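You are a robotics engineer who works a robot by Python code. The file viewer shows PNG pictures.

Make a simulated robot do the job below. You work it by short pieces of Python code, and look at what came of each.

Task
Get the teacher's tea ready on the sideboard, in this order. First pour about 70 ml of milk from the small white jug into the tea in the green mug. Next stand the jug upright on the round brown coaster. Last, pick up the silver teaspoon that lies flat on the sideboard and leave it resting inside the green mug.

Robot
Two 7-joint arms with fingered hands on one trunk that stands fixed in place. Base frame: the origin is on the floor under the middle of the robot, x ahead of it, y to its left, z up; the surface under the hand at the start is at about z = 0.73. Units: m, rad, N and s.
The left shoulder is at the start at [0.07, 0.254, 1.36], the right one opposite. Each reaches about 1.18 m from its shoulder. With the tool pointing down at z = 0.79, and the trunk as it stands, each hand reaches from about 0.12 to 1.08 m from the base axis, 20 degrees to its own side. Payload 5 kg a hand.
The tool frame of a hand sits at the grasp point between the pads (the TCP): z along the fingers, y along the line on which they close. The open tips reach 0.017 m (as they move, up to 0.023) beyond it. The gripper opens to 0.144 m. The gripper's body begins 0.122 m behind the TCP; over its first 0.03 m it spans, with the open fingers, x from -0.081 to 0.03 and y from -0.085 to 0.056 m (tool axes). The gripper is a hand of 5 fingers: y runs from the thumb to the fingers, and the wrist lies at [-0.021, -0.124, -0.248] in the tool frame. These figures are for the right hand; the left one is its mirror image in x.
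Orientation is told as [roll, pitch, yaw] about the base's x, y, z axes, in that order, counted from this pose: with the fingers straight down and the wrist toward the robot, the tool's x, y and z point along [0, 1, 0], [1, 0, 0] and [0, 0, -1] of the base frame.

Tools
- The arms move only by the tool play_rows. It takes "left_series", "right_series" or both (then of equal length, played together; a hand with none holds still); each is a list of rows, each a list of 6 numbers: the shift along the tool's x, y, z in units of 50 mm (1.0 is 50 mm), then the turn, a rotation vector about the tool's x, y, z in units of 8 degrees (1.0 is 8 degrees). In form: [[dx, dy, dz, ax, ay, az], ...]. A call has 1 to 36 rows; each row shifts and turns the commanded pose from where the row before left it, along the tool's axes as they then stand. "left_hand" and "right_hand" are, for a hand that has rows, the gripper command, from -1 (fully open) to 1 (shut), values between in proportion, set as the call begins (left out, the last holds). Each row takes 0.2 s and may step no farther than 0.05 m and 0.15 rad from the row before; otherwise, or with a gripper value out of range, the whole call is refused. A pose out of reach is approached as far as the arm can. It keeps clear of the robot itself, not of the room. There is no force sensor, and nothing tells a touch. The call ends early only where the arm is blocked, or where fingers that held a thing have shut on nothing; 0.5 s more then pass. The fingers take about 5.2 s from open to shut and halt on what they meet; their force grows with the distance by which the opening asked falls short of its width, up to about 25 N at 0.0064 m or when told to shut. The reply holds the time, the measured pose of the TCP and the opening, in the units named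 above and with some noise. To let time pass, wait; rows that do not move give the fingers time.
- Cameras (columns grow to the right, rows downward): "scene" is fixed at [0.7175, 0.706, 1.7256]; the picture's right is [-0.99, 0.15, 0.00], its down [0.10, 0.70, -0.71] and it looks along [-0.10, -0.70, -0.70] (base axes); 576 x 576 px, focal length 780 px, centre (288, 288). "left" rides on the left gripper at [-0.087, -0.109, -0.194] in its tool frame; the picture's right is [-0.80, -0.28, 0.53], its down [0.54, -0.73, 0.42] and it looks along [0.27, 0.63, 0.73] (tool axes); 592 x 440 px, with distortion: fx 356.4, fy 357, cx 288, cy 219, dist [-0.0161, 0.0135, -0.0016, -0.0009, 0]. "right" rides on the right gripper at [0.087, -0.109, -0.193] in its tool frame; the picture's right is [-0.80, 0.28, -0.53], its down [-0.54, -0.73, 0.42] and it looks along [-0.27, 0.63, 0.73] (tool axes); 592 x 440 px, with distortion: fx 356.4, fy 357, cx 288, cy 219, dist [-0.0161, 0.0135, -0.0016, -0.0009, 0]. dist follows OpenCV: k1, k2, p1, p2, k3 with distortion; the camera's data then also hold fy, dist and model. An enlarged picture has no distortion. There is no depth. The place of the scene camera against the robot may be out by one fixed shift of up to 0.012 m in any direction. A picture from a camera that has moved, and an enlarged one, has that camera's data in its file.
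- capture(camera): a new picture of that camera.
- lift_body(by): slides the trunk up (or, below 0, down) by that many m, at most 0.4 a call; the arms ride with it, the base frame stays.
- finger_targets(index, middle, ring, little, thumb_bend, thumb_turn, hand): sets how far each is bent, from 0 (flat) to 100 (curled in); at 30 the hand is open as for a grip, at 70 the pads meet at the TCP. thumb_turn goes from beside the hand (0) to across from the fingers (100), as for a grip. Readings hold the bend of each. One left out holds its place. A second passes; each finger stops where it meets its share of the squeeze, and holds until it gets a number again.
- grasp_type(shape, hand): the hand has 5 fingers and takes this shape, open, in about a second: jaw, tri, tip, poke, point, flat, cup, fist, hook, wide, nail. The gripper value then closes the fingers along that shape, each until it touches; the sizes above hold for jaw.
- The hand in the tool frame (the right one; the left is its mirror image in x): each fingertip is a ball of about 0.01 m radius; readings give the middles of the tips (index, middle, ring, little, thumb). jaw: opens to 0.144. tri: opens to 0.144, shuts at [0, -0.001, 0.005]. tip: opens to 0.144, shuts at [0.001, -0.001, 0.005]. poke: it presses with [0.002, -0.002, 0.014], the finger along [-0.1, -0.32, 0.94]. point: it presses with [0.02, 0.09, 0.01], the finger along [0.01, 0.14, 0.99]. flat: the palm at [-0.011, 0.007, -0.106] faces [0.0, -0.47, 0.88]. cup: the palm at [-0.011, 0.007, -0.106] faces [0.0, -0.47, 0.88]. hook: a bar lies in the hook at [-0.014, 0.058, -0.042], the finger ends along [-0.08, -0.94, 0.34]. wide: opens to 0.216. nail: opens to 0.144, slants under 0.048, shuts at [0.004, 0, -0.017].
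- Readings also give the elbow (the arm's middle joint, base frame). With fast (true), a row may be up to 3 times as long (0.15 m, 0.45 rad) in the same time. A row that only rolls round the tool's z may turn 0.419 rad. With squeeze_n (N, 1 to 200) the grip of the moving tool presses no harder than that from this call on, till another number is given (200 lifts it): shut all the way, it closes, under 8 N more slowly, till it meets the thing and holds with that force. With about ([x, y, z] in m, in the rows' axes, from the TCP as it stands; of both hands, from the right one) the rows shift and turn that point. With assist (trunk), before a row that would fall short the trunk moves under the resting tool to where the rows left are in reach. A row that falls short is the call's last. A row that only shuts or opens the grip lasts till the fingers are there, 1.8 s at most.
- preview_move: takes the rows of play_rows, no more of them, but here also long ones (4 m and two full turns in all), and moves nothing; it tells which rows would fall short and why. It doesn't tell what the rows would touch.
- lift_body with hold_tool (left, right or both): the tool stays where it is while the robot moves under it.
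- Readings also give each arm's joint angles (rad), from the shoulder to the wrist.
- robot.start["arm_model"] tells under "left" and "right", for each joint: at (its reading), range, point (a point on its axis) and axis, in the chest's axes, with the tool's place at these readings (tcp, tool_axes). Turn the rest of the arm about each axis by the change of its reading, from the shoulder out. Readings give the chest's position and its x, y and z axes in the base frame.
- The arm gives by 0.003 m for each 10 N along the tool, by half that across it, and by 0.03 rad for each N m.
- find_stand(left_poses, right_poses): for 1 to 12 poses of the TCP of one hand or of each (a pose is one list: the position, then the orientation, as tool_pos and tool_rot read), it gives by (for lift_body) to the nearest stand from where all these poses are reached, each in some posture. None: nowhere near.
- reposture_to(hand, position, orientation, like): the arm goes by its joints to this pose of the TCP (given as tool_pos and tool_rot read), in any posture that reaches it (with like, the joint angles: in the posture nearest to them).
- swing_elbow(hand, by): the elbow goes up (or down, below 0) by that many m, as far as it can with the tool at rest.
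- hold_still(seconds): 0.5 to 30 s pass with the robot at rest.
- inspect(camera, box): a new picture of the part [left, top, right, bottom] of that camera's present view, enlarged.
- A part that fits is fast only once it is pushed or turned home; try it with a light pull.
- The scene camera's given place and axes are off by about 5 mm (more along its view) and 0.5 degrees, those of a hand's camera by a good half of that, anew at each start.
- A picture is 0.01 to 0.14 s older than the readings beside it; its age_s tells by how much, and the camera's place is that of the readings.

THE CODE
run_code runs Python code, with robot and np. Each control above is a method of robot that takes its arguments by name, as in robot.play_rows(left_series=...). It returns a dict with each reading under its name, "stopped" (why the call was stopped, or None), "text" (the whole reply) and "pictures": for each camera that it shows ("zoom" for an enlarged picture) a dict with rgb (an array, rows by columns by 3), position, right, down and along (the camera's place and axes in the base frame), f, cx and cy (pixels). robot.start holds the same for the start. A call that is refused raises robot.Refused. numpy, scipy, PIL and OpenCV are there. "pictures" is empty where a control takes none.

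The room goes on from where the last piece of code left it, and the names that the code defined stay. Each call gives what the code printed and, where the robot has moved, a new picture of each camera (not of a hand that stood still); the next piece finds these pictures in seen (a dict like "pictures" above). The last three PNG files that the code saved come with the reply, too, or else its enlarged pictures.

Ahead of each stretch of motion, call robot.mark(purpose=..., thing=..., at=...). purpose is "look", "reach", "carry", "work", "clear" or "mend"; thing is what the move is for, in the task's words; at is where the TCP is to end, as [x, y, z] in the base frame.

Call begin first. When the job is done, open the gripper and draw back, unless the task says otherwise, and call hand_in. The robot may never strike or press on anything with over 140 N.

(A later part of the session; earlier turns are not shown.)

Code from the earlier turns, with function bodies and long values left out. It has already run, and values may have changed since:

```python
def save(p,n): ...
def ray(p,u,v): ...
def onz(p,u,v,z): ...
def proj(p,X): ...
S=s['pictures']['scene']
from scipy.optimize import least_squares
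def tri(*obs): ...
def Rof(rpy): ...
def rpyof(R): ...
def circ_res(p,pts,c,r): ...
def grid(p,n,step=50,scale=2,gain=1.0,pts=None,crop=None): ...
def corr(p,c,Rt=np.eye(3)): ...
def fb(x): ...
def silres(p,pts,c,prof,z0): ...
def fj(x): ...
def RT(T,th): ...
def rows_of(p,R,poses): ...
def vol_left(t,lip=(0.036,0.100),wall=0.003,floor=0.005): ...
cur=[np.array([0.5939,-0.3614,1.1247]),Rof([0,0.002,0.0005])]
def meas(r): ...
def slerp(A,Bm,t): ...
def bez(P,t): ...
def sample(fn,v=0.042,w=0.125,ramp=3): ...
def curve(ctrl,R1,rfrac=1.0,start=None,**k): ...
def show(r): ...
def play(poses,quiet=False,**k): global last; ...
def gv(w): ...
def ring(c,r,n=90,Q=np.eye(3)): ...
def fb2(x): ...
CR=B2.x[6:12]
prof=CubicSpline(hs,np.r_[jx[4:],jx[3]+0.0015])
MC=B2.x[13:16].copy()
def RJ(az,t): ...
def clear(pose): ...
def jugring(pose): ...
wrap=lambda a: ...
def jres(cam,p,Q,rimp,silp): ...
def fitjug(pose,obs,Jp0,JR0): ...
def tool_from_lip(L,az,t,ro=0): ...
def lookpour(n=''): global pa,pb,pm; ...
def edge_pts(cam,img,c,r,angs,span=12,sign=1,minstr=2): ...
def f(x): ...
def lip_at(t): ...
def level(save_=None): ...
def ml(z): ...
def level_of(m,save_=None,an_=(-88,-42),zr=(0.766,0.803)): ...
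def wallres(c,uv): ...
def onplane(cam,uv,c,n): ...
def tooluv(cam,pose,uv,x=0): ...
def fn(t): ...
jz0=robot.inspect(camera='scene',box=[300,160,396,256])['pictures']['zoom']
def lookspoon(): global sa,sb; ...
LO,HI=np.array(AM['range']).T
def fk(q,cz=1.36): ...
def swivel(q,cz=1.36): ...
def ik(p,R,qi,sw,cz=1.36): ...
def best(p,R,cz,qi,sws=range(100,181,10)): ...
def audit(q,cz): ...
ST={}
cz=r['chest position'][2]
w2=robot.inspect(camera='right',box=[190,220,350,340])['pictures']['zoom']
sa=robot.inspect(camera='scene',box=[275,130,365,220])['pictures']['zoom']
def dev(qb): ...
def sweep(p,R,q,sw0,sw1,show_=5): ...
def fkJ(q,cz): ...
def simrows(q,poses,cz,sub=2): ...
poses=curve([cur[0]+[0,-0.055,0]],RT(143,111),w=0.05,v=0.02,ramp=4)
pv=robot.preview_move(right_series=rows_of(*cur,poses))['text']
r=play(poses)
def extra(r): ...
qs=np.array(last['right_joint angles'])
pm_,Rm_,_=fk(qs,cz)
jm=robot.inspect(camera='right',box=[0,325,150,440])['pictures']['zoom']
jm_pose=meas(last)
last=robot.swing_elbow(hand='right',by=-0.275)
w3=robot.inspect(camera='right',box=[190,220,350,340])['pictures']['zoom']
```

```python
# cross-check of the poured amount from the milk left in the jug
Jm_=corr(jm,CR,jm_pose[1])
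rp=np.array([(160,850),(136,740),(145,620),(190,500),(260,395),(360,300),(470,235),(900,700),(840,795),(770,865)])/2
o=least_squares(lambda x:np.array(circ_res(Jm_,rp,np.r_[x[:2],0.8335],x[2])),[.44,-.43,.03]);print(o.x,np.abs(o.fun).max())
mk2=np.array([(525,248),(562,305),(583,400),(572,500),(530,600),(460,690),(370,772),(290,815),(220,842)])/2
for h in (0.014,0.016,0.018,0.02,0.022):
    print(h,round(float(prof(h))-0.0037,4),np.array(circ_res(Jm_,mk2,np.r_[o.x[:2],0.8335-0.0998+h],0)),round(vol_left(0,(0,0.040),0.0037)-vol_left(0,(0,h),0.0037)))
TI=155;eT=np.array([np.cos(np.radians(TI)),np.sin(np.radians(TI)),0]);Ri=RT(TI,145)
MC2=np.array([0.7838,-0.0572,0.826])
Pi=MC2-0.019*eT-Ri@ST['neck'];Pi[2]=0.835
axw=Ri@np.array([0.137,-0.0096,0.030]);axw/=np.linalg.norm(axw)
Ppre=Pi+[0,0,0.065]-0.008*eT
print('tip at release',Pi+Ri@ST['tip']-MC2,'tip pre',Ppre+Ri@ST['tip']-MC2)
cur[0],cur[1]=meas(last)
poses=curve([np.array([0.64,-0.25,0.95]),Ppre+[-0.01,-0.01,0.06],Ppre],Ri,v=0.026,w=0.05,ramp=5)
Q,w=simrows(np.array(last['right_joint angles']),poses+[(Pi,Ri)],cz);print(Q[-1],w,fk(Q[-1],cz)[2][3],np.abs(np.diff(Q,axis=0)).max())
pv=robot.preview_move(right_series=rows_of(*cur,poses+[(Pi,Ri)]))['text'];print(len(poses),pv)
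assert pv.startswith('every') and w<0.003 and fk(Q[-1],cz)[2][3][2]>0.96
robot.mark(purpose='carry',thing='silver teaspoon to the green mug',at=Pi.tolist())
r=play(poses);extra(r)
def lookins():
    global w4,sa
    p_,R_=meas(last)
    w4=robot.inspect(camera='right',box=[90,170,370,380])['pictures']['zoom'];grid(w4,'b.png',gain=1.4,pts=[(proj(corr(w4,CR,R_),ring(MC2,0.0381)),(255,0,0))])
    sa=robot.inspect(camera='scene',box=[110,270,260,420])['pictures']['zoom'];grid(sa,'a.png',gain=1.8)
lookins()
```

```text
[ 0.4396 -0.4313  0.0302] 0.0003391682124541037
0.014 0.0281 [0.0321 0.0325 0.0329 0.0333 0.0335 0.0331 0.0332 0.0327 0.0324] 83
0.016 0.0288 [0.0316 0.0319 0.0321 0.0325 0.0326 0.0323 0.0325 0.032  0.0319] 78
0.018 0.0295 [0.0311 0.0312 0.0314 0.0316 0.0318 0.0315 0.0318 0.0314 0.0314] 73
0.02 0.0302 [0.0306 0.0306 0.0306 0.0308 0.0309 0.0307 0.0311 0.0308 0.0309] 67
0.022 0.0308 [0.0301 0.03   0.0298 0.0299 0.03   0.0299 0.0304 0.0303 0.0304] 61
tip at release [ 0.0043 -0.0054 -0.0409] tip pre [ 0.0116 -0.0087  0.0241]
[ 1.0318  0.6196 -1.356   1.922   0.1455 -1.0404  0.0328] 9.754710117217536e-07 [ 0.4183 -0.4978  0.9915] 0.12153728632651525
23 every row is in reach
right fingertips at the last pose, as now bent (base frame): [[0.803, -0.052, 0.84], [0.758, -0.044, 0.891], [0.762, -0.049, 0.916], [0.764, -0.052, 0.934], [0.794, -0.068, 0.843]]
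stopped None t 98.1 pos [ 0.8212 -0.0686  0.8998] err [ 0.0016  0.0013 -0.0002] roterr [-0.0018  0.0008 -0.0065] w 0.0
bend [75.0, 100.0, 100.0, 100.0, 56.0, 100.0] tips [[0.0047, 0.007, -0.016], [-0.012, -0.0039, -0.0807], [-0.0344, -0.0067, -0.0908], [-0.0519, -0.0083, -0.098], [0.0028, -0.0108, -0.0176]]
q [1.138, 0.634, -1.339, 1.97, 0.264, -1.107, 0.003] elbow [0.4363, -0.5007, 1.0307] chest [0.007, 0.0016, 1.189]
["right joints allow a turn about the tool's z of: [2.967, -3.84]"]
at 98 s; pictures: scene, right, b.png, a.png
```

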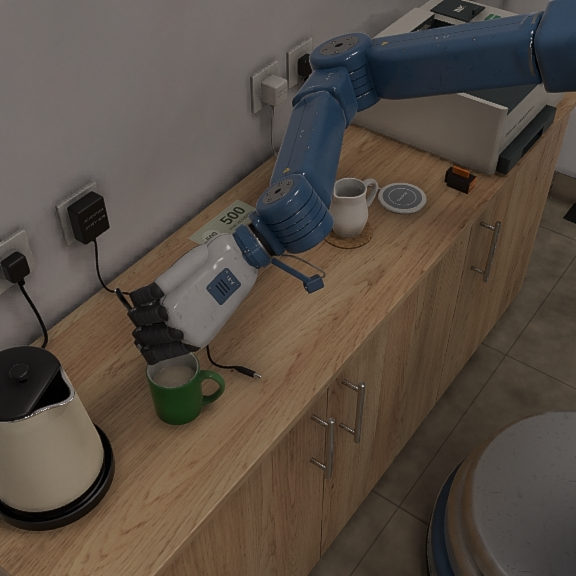

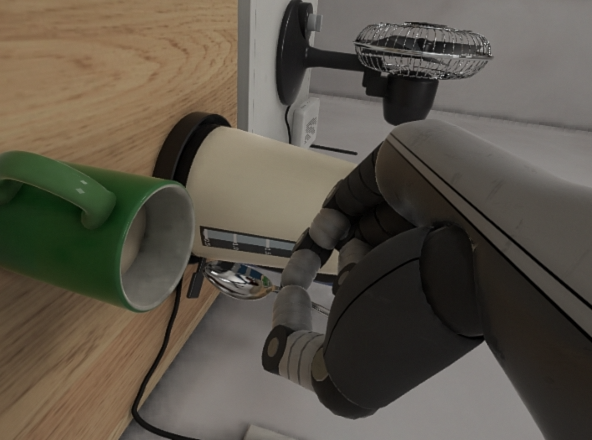

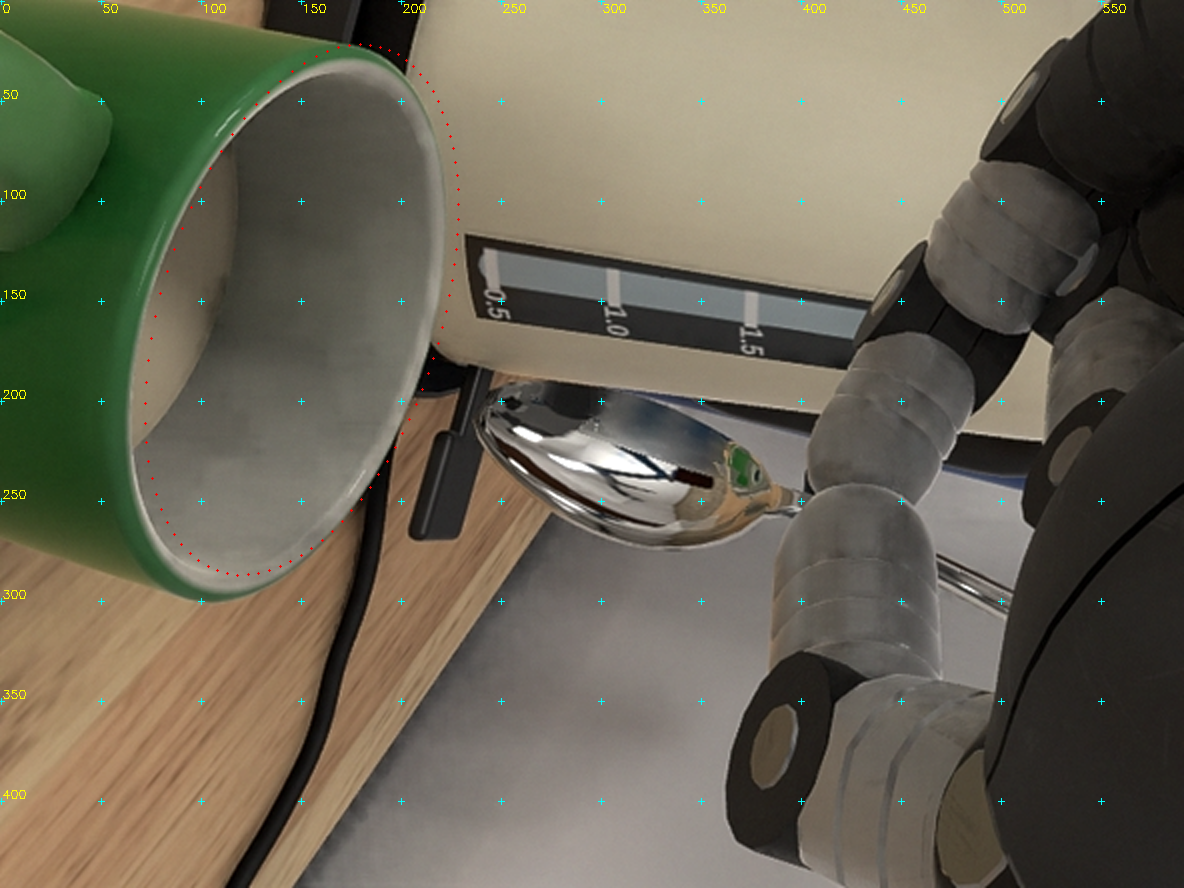

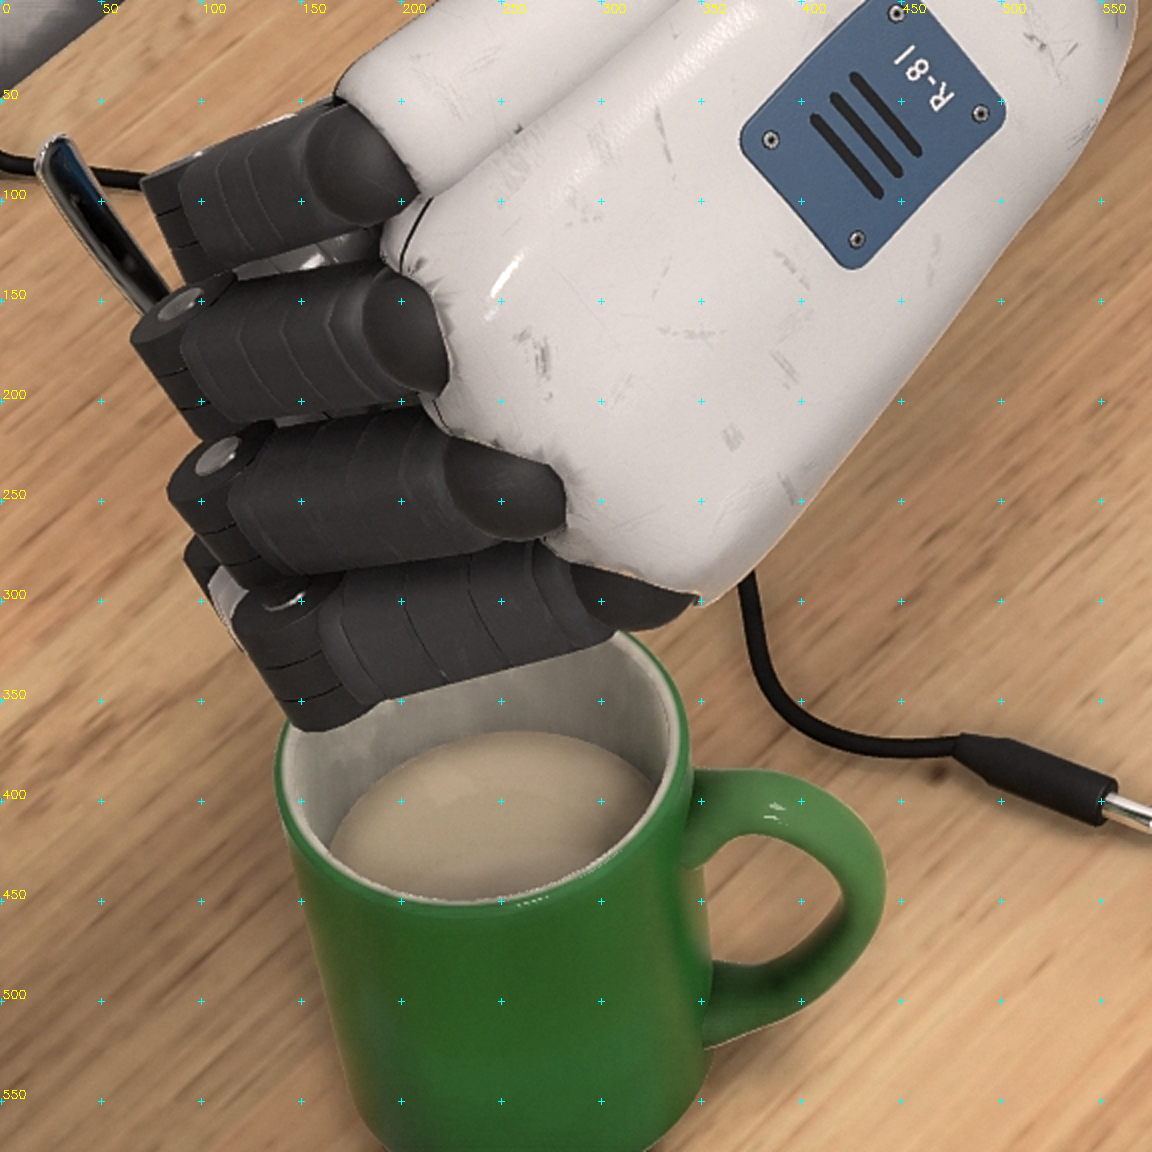

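```python
cur[0],cur[1]=meas(last)
Pi[2]=0.837
poses=curve([Pi],Ri,v=0.014,ramp=3)
robot.mark(purpose='carry',thing='silver teaspoon to the green mug',at=Pi.tolist())
r=play(poses);lookins()
```

```text
stopped None t 100.1 pos [ 0.812  -0.0666  0.8381] err [-0.0004 -0.0001  0.0011] roterr [-0.0014  0.0017  0.0025] w 0.0
bend [75.0, 100.0, 100.0, 100.0, 56.0, 100.0] tips [[0.0047, 0.007, -0.016], [-0.012, -0.0039, -0.0807], [-0.0344, -0.0067, -0.0908], [-0.0519, -0.0083, -0.098], [0.0028, -0.0108, -0.0176]]
q [1.044, 0.63, -1.36, 1.943, 0.154, -1.049, 0.035] elbow [0.417, -0.5016, 0.9956] chest [0.0068, 0.0015, 1.189]
at 100 s; pictures: scene, right, b.png, a.png
```

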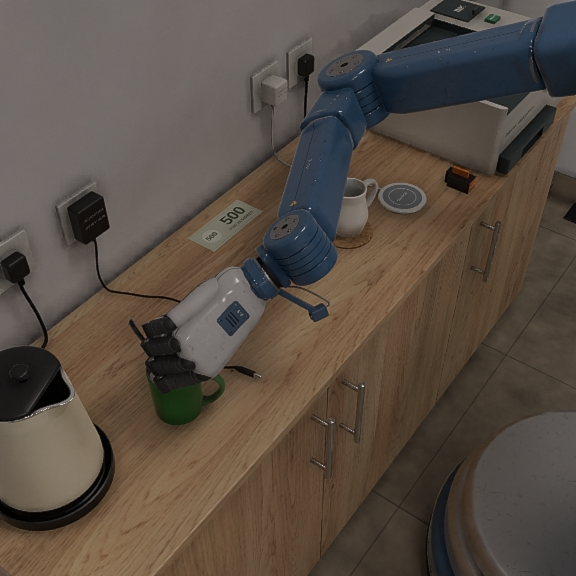

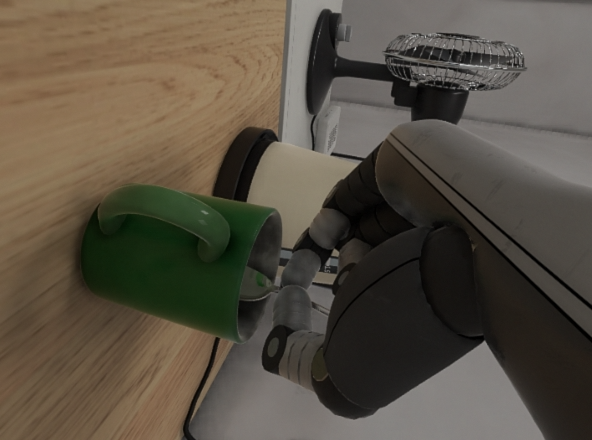

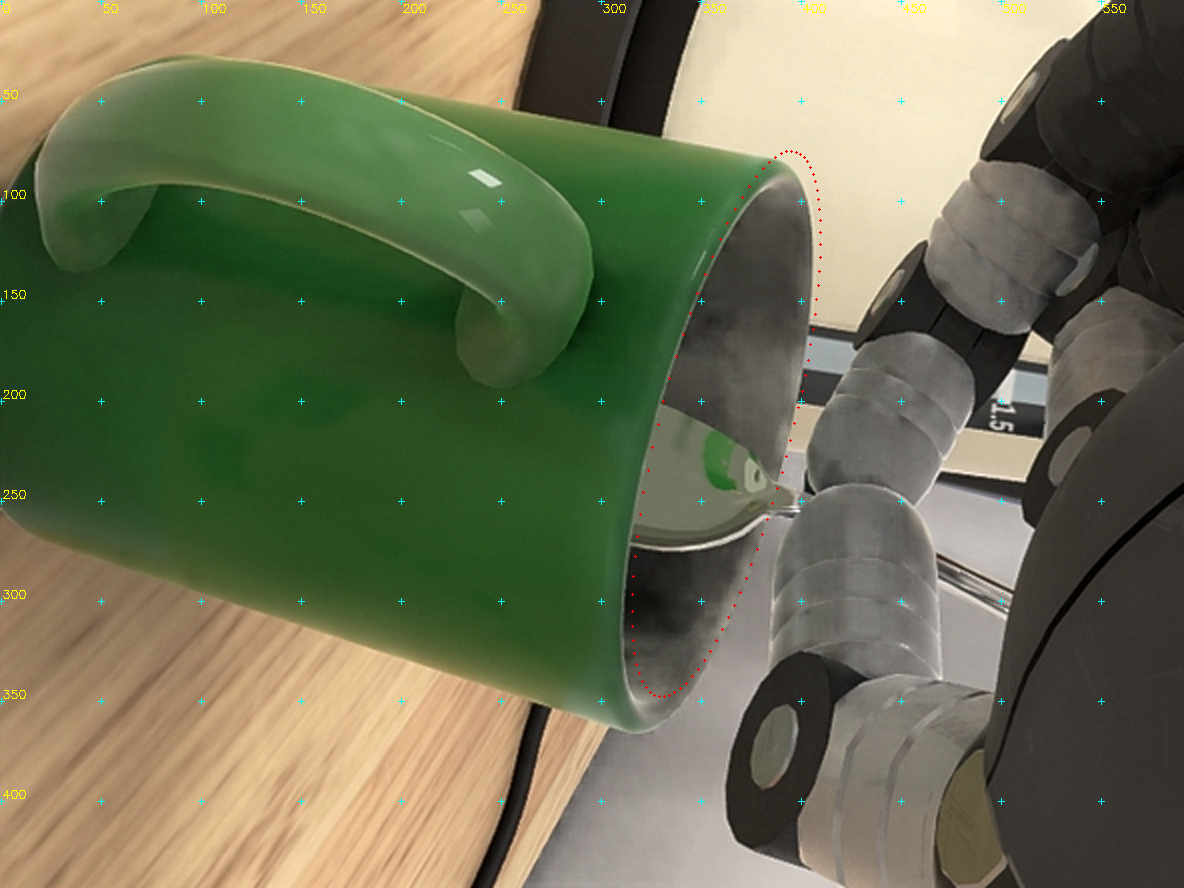

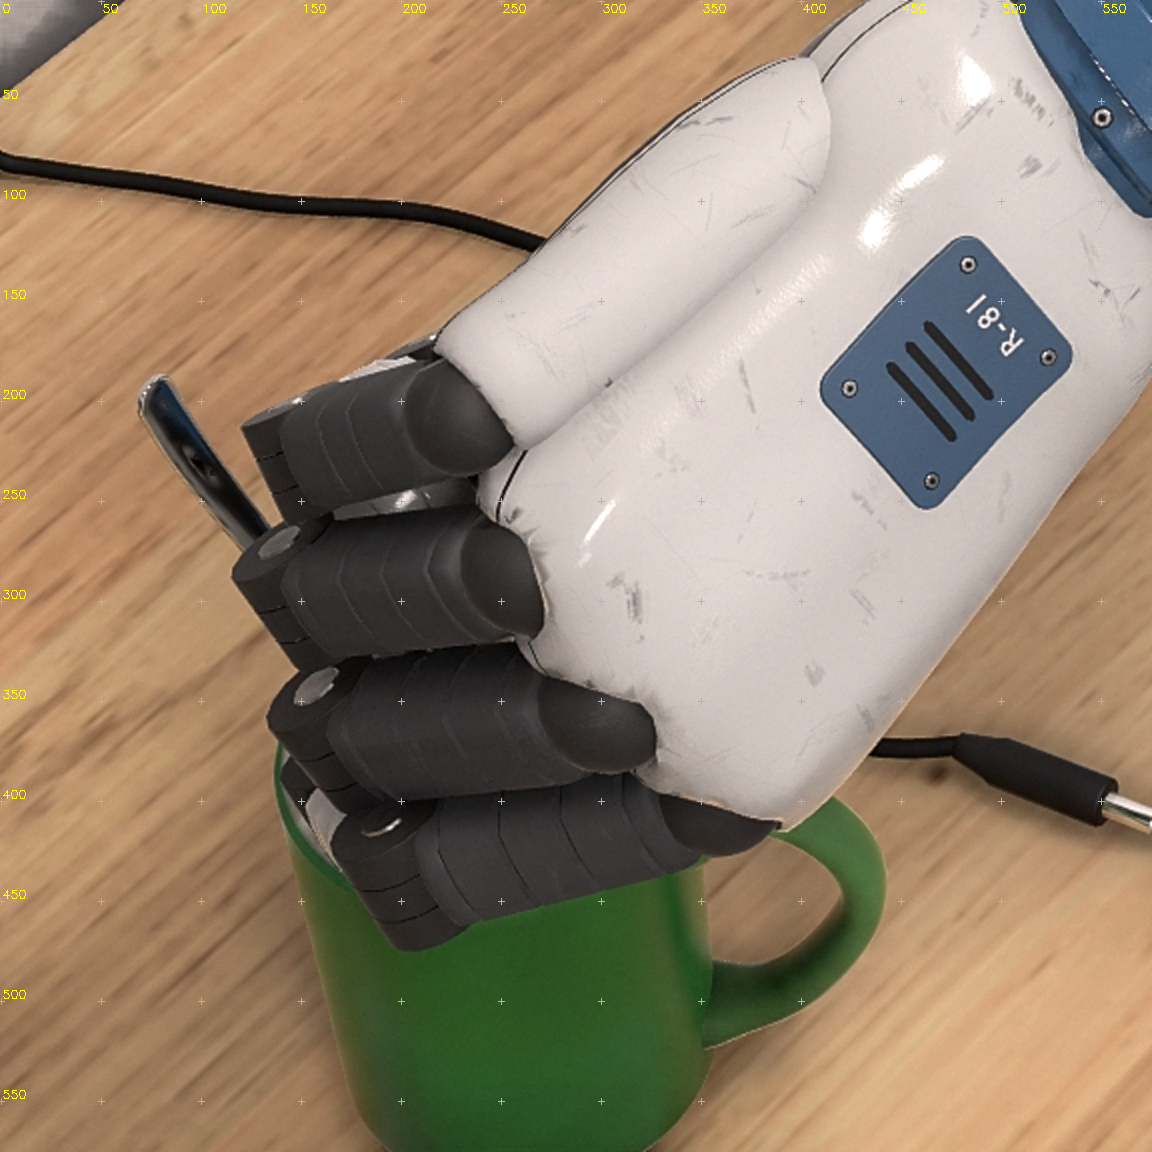

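```python
Pend=Pi-0.13*Ri[:,2]+[0,0,0.06]+np.array([-0.03,-0.06,0])
robot.mark(purpose='clear',thing='silver teaspoon',at=Pend.tolist())
r=play([(cur[0],cur[1])],right_hand=gv(0.024));lookins()
```

```text
stopped None t 101.9 pos [ 0.8119 -0.0666  0.838 ] err [-0.0005 -0.0001  0.001 ] roterr [-0.0014  0.0017  0.0025] w 0.0243
bend [72.0, 93.0, 95.0, 96.0, 48.0, 100.0] tips [[0.0027, 0.022, -0.0159], [-0.0123, -0.0063, -0.0681], [-0.0351, -0.0099, -0.0786], [-0.0513, -0.0124, -0.0883], [0.0023, -0.0235, -0.0186]]
q [1.044, 0.63, -1.36, 1.943, 0.154, -1.049, 0.035] elbow [0.417, -0.5016, 0.9956] chest [0.0068, 0.0015, 1.189]
at 102 s; pictures: scene, right, b.png, a.png
```

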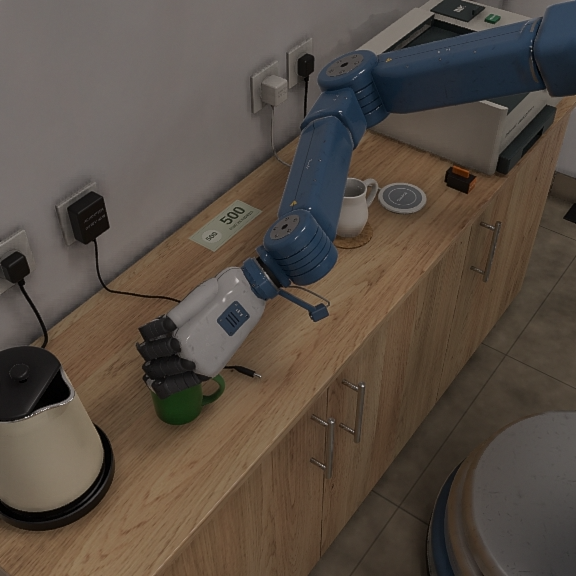

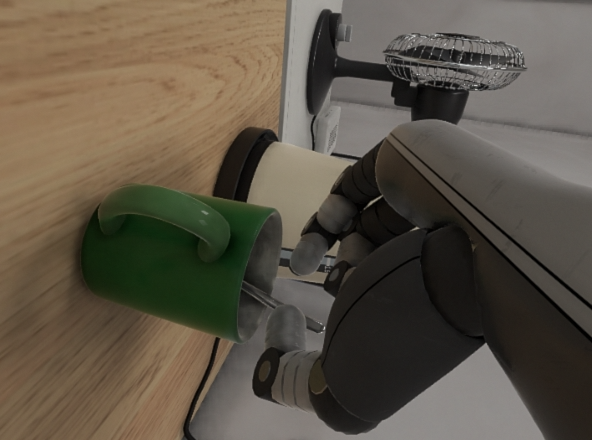

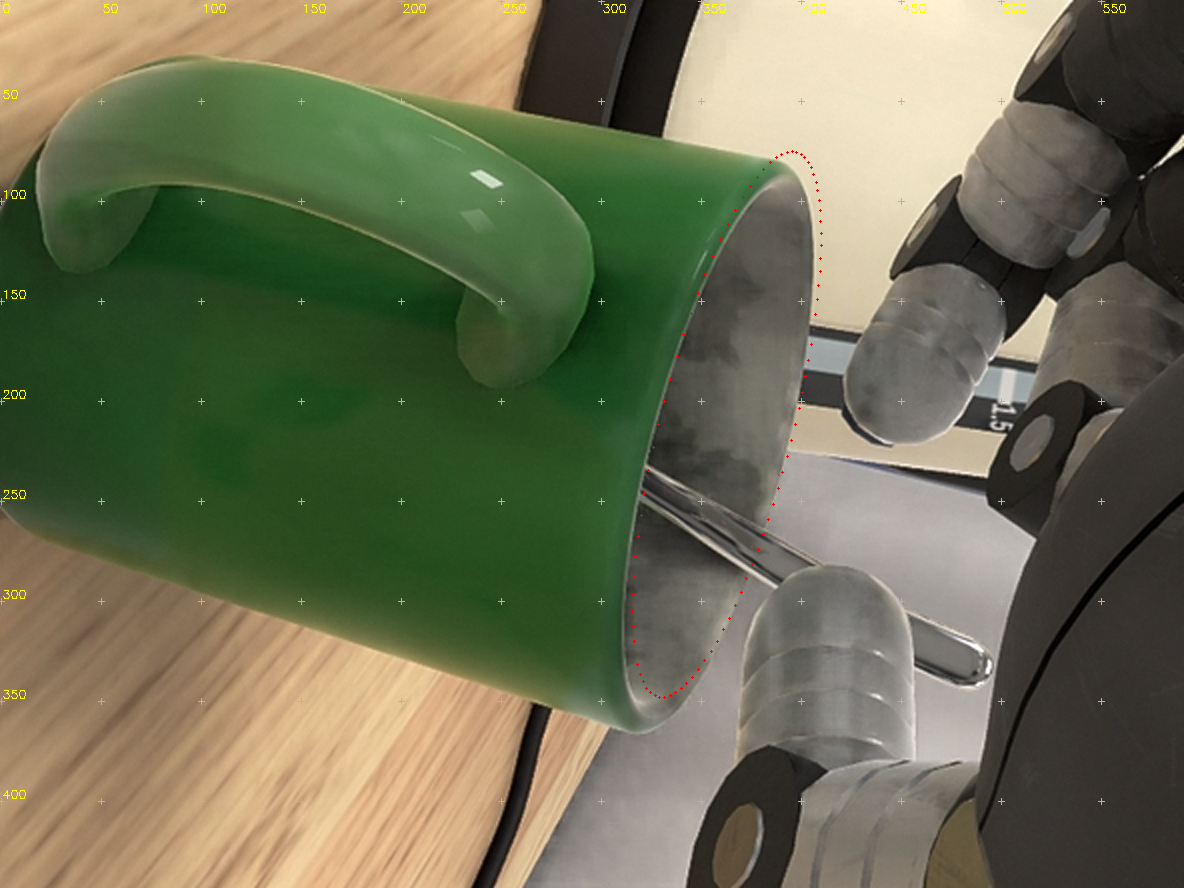

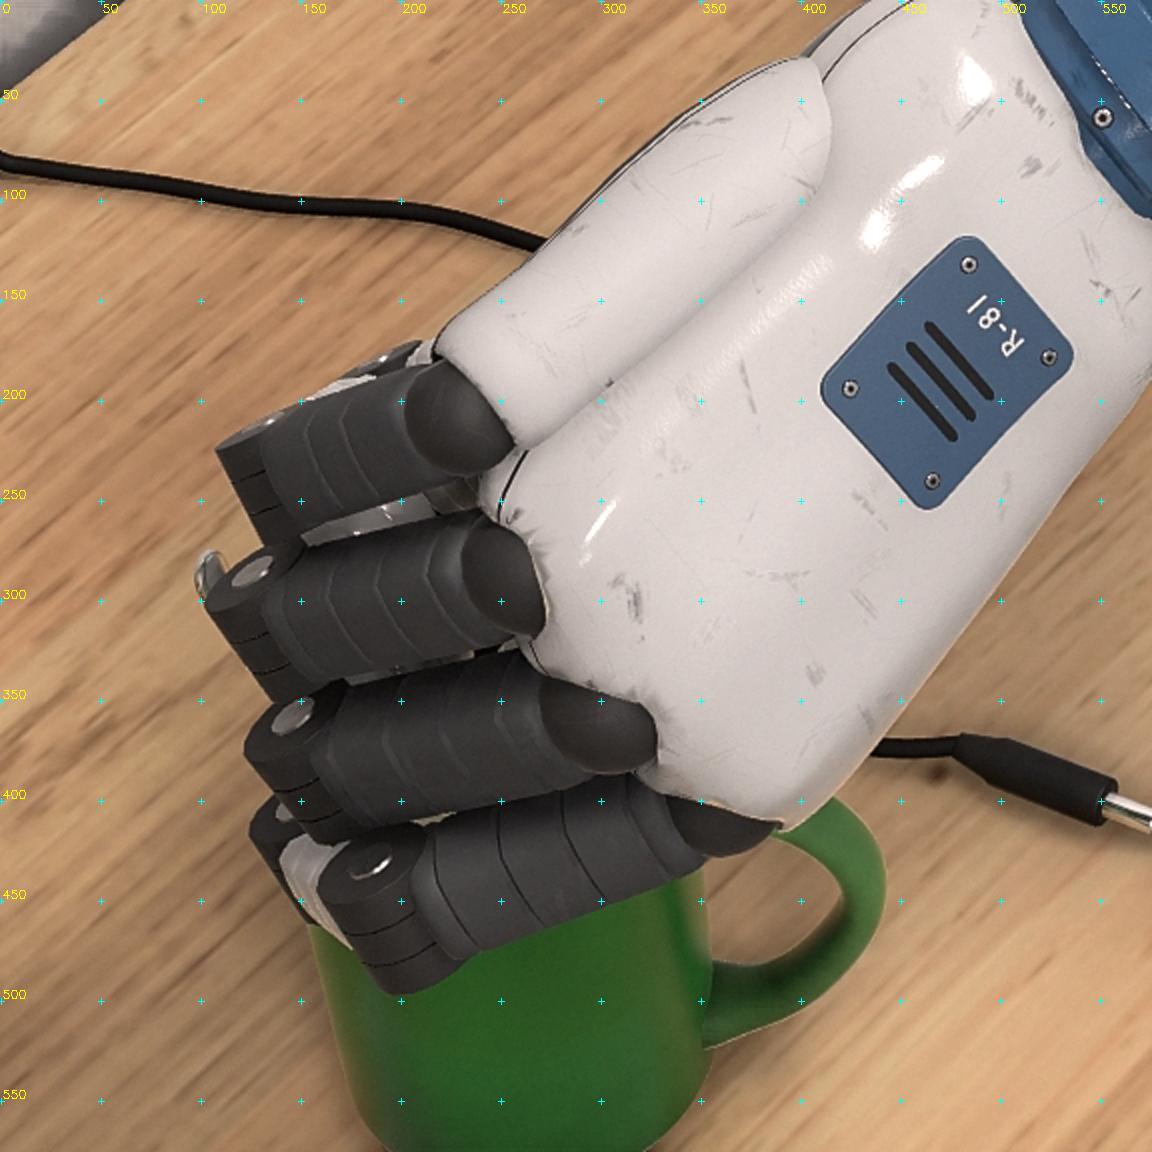

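```python
cur[0],cur[1]=meas(last)
Pend=np.array([0.70,-0.075,0.965])
poses=curve([cur[0]-0.08*Ri[:,2]+[0,0,0.015],Pend],Ri,v=0.024,ramp=3)
pv=robot.preview_move(right_series=rows_of(*cur,poses))['text'];print(len(poses),pv)
assert pv.startswith('every')
robot.mark(purpose='clear',thing='silver teaspoon',at=Pend.tolist())
r=play(poses,right_hand=-1.0)
f1=robot.inspect(camera='scene',box=[105,310,245,450])['pictures']['zoom'];grid(f1,'a.png',gain=1.7,step=0)
f2=robot.inspect(camera='scene',box=[300,160,396,256])['pictures']['zoom'];save(np.clip(np.hstack([jz0['rgb'],f2['rgb']])*1.6,0,255).astype(np.uint8),'b.png')
f3=robot.capture(camera='scene');save(np.hstack([S['rgb'],f3['pictures']['scene']['rgb']]),'c.png');print(f3['text'])
```

```text
11 every row is in reach
right fingertips at the last pose, as now bent (base frame): [[0.696, -0.049, 0.971], [0.653, -0.061, 1.013], [0.655, -0.066, 1.038], [0.655, -0.069, 1.056], [0.675, -0.09, 0.972]]
stopped None t 104.4 pos [ 0.6992 -0.0746  0.9648] err [-0.0008  0.0004 -0.0002] roterr [-0.0003 -0.0054  0.0025] w 0.1362
bend [31.0, 93.0, 95.0, 96.0, 32.0, 97.0] tips [[0.0008, 0.0797, 0.0043], [-0.0116, -0.0058, -0.0663], [-0.0351, -0.0099, -0.0786], [-0.0513, -0.0124, -0.0883], [-0.0005, -0.082, 0.0034]]
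q [1.148, 0.709, -1.293, 2.311, 0.298, -1.365, 0.052] elbow [0.4173, -0.5337, 1.0449] chest [0.0059, 0.0026, 1.1899]
taken
at 107 s; pictures: scene, right, a.png, b.png, c.png
```

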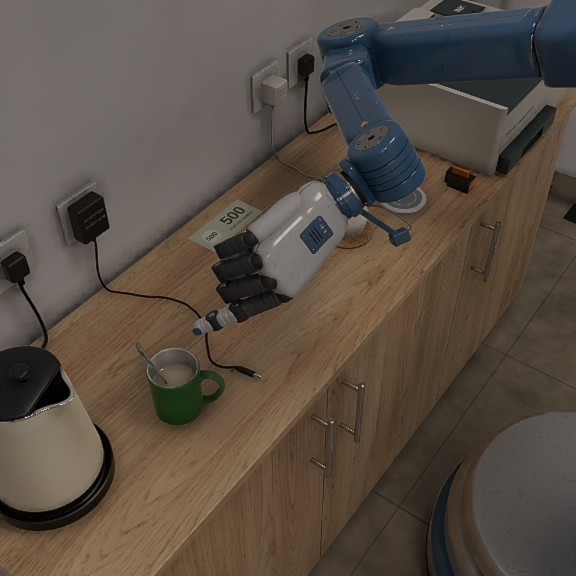

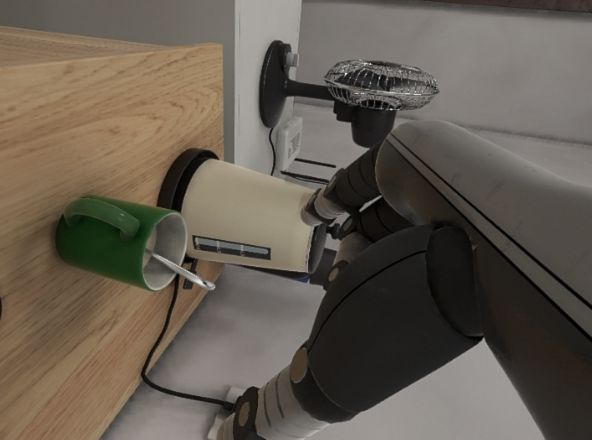

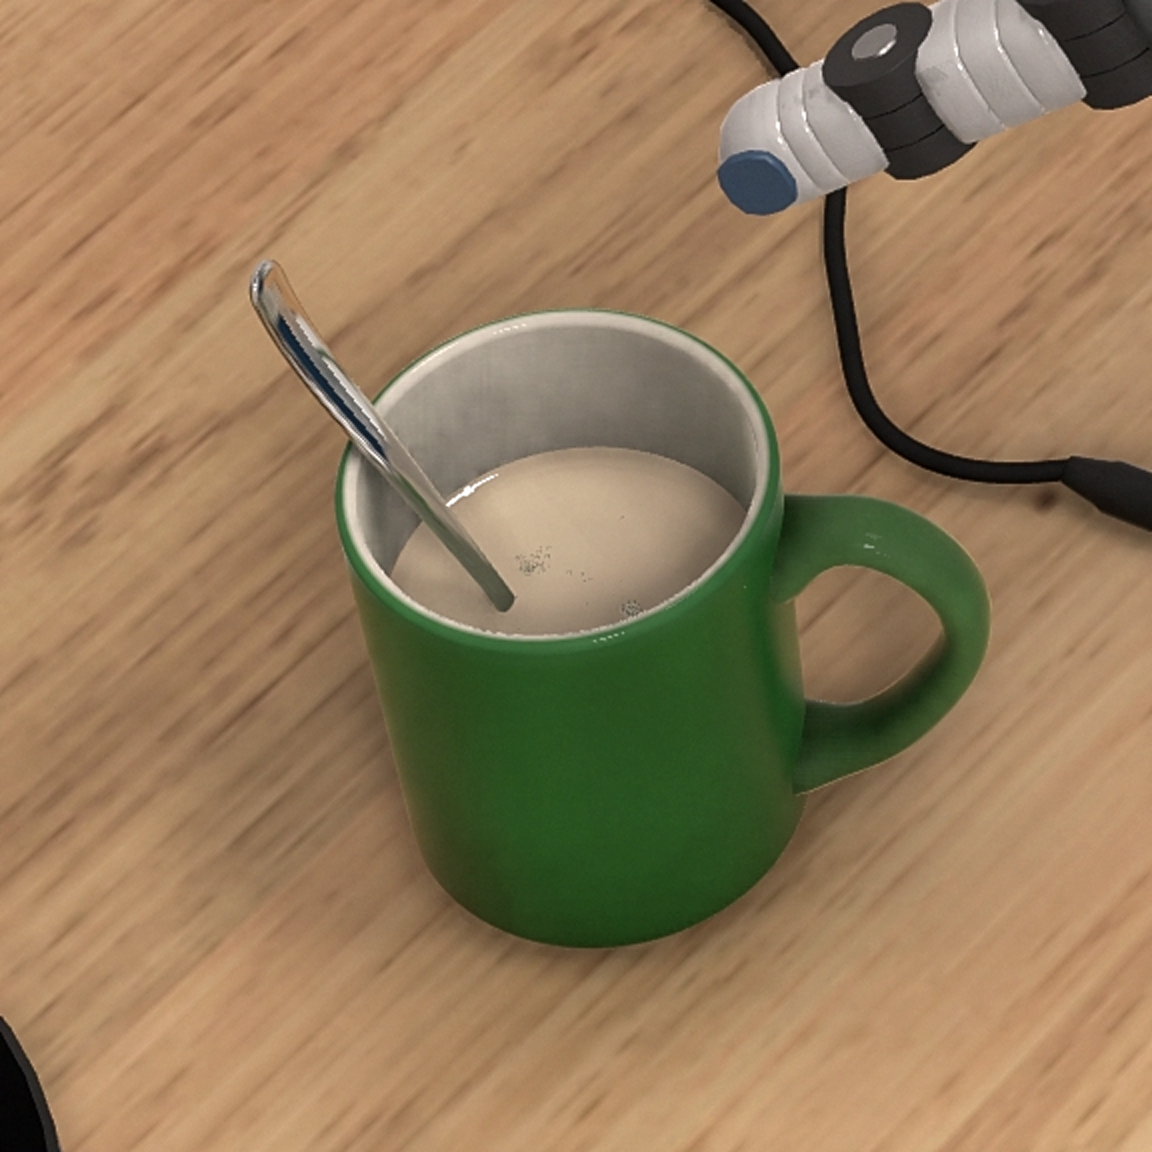

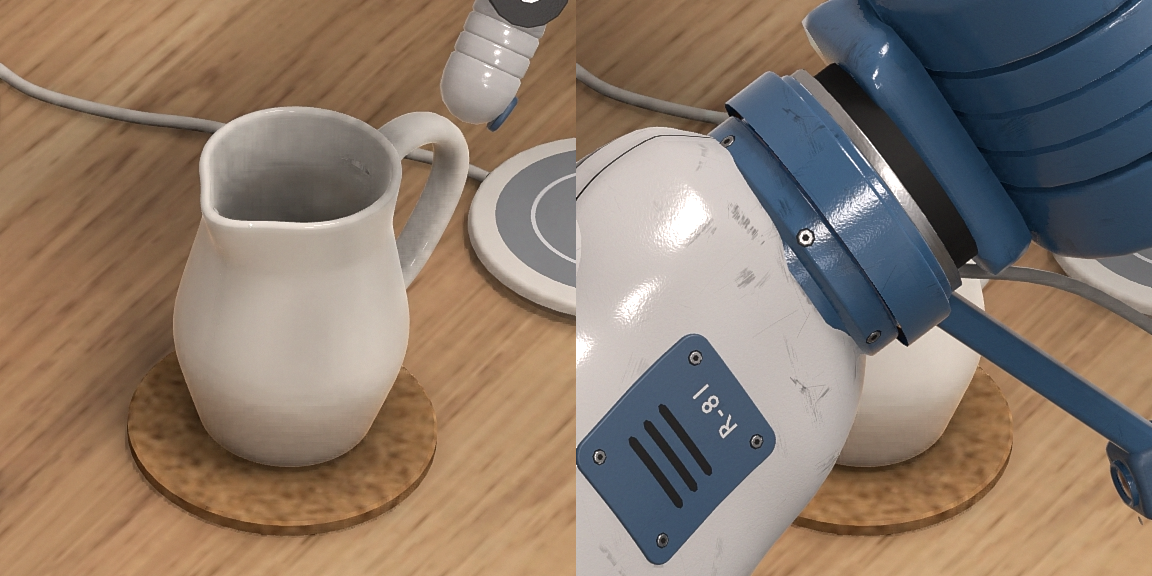

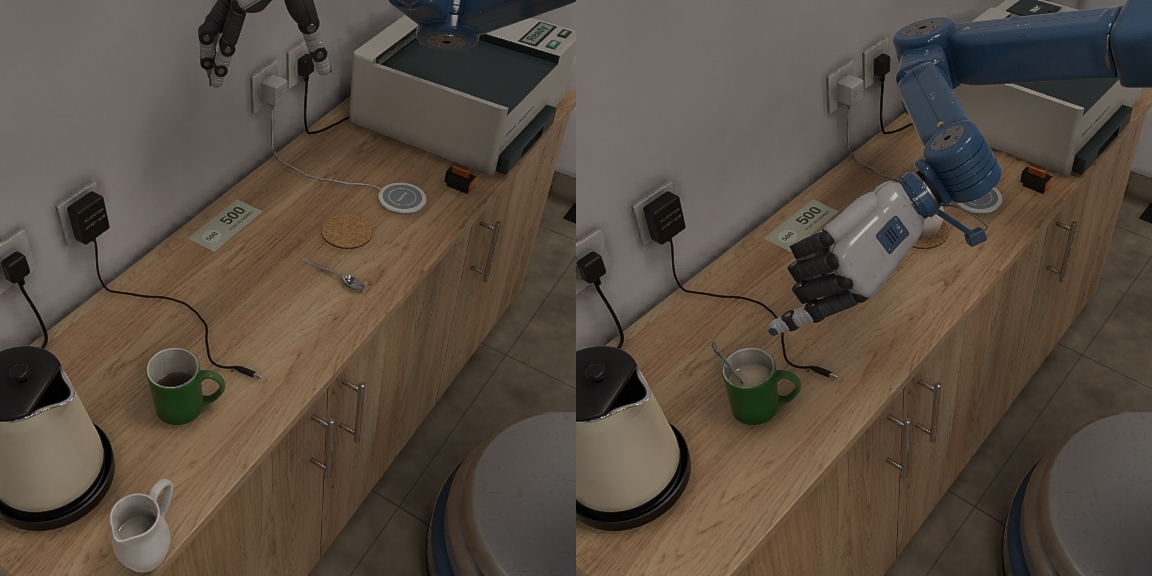

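Request:
hand_in()

```text
Handed in.
```

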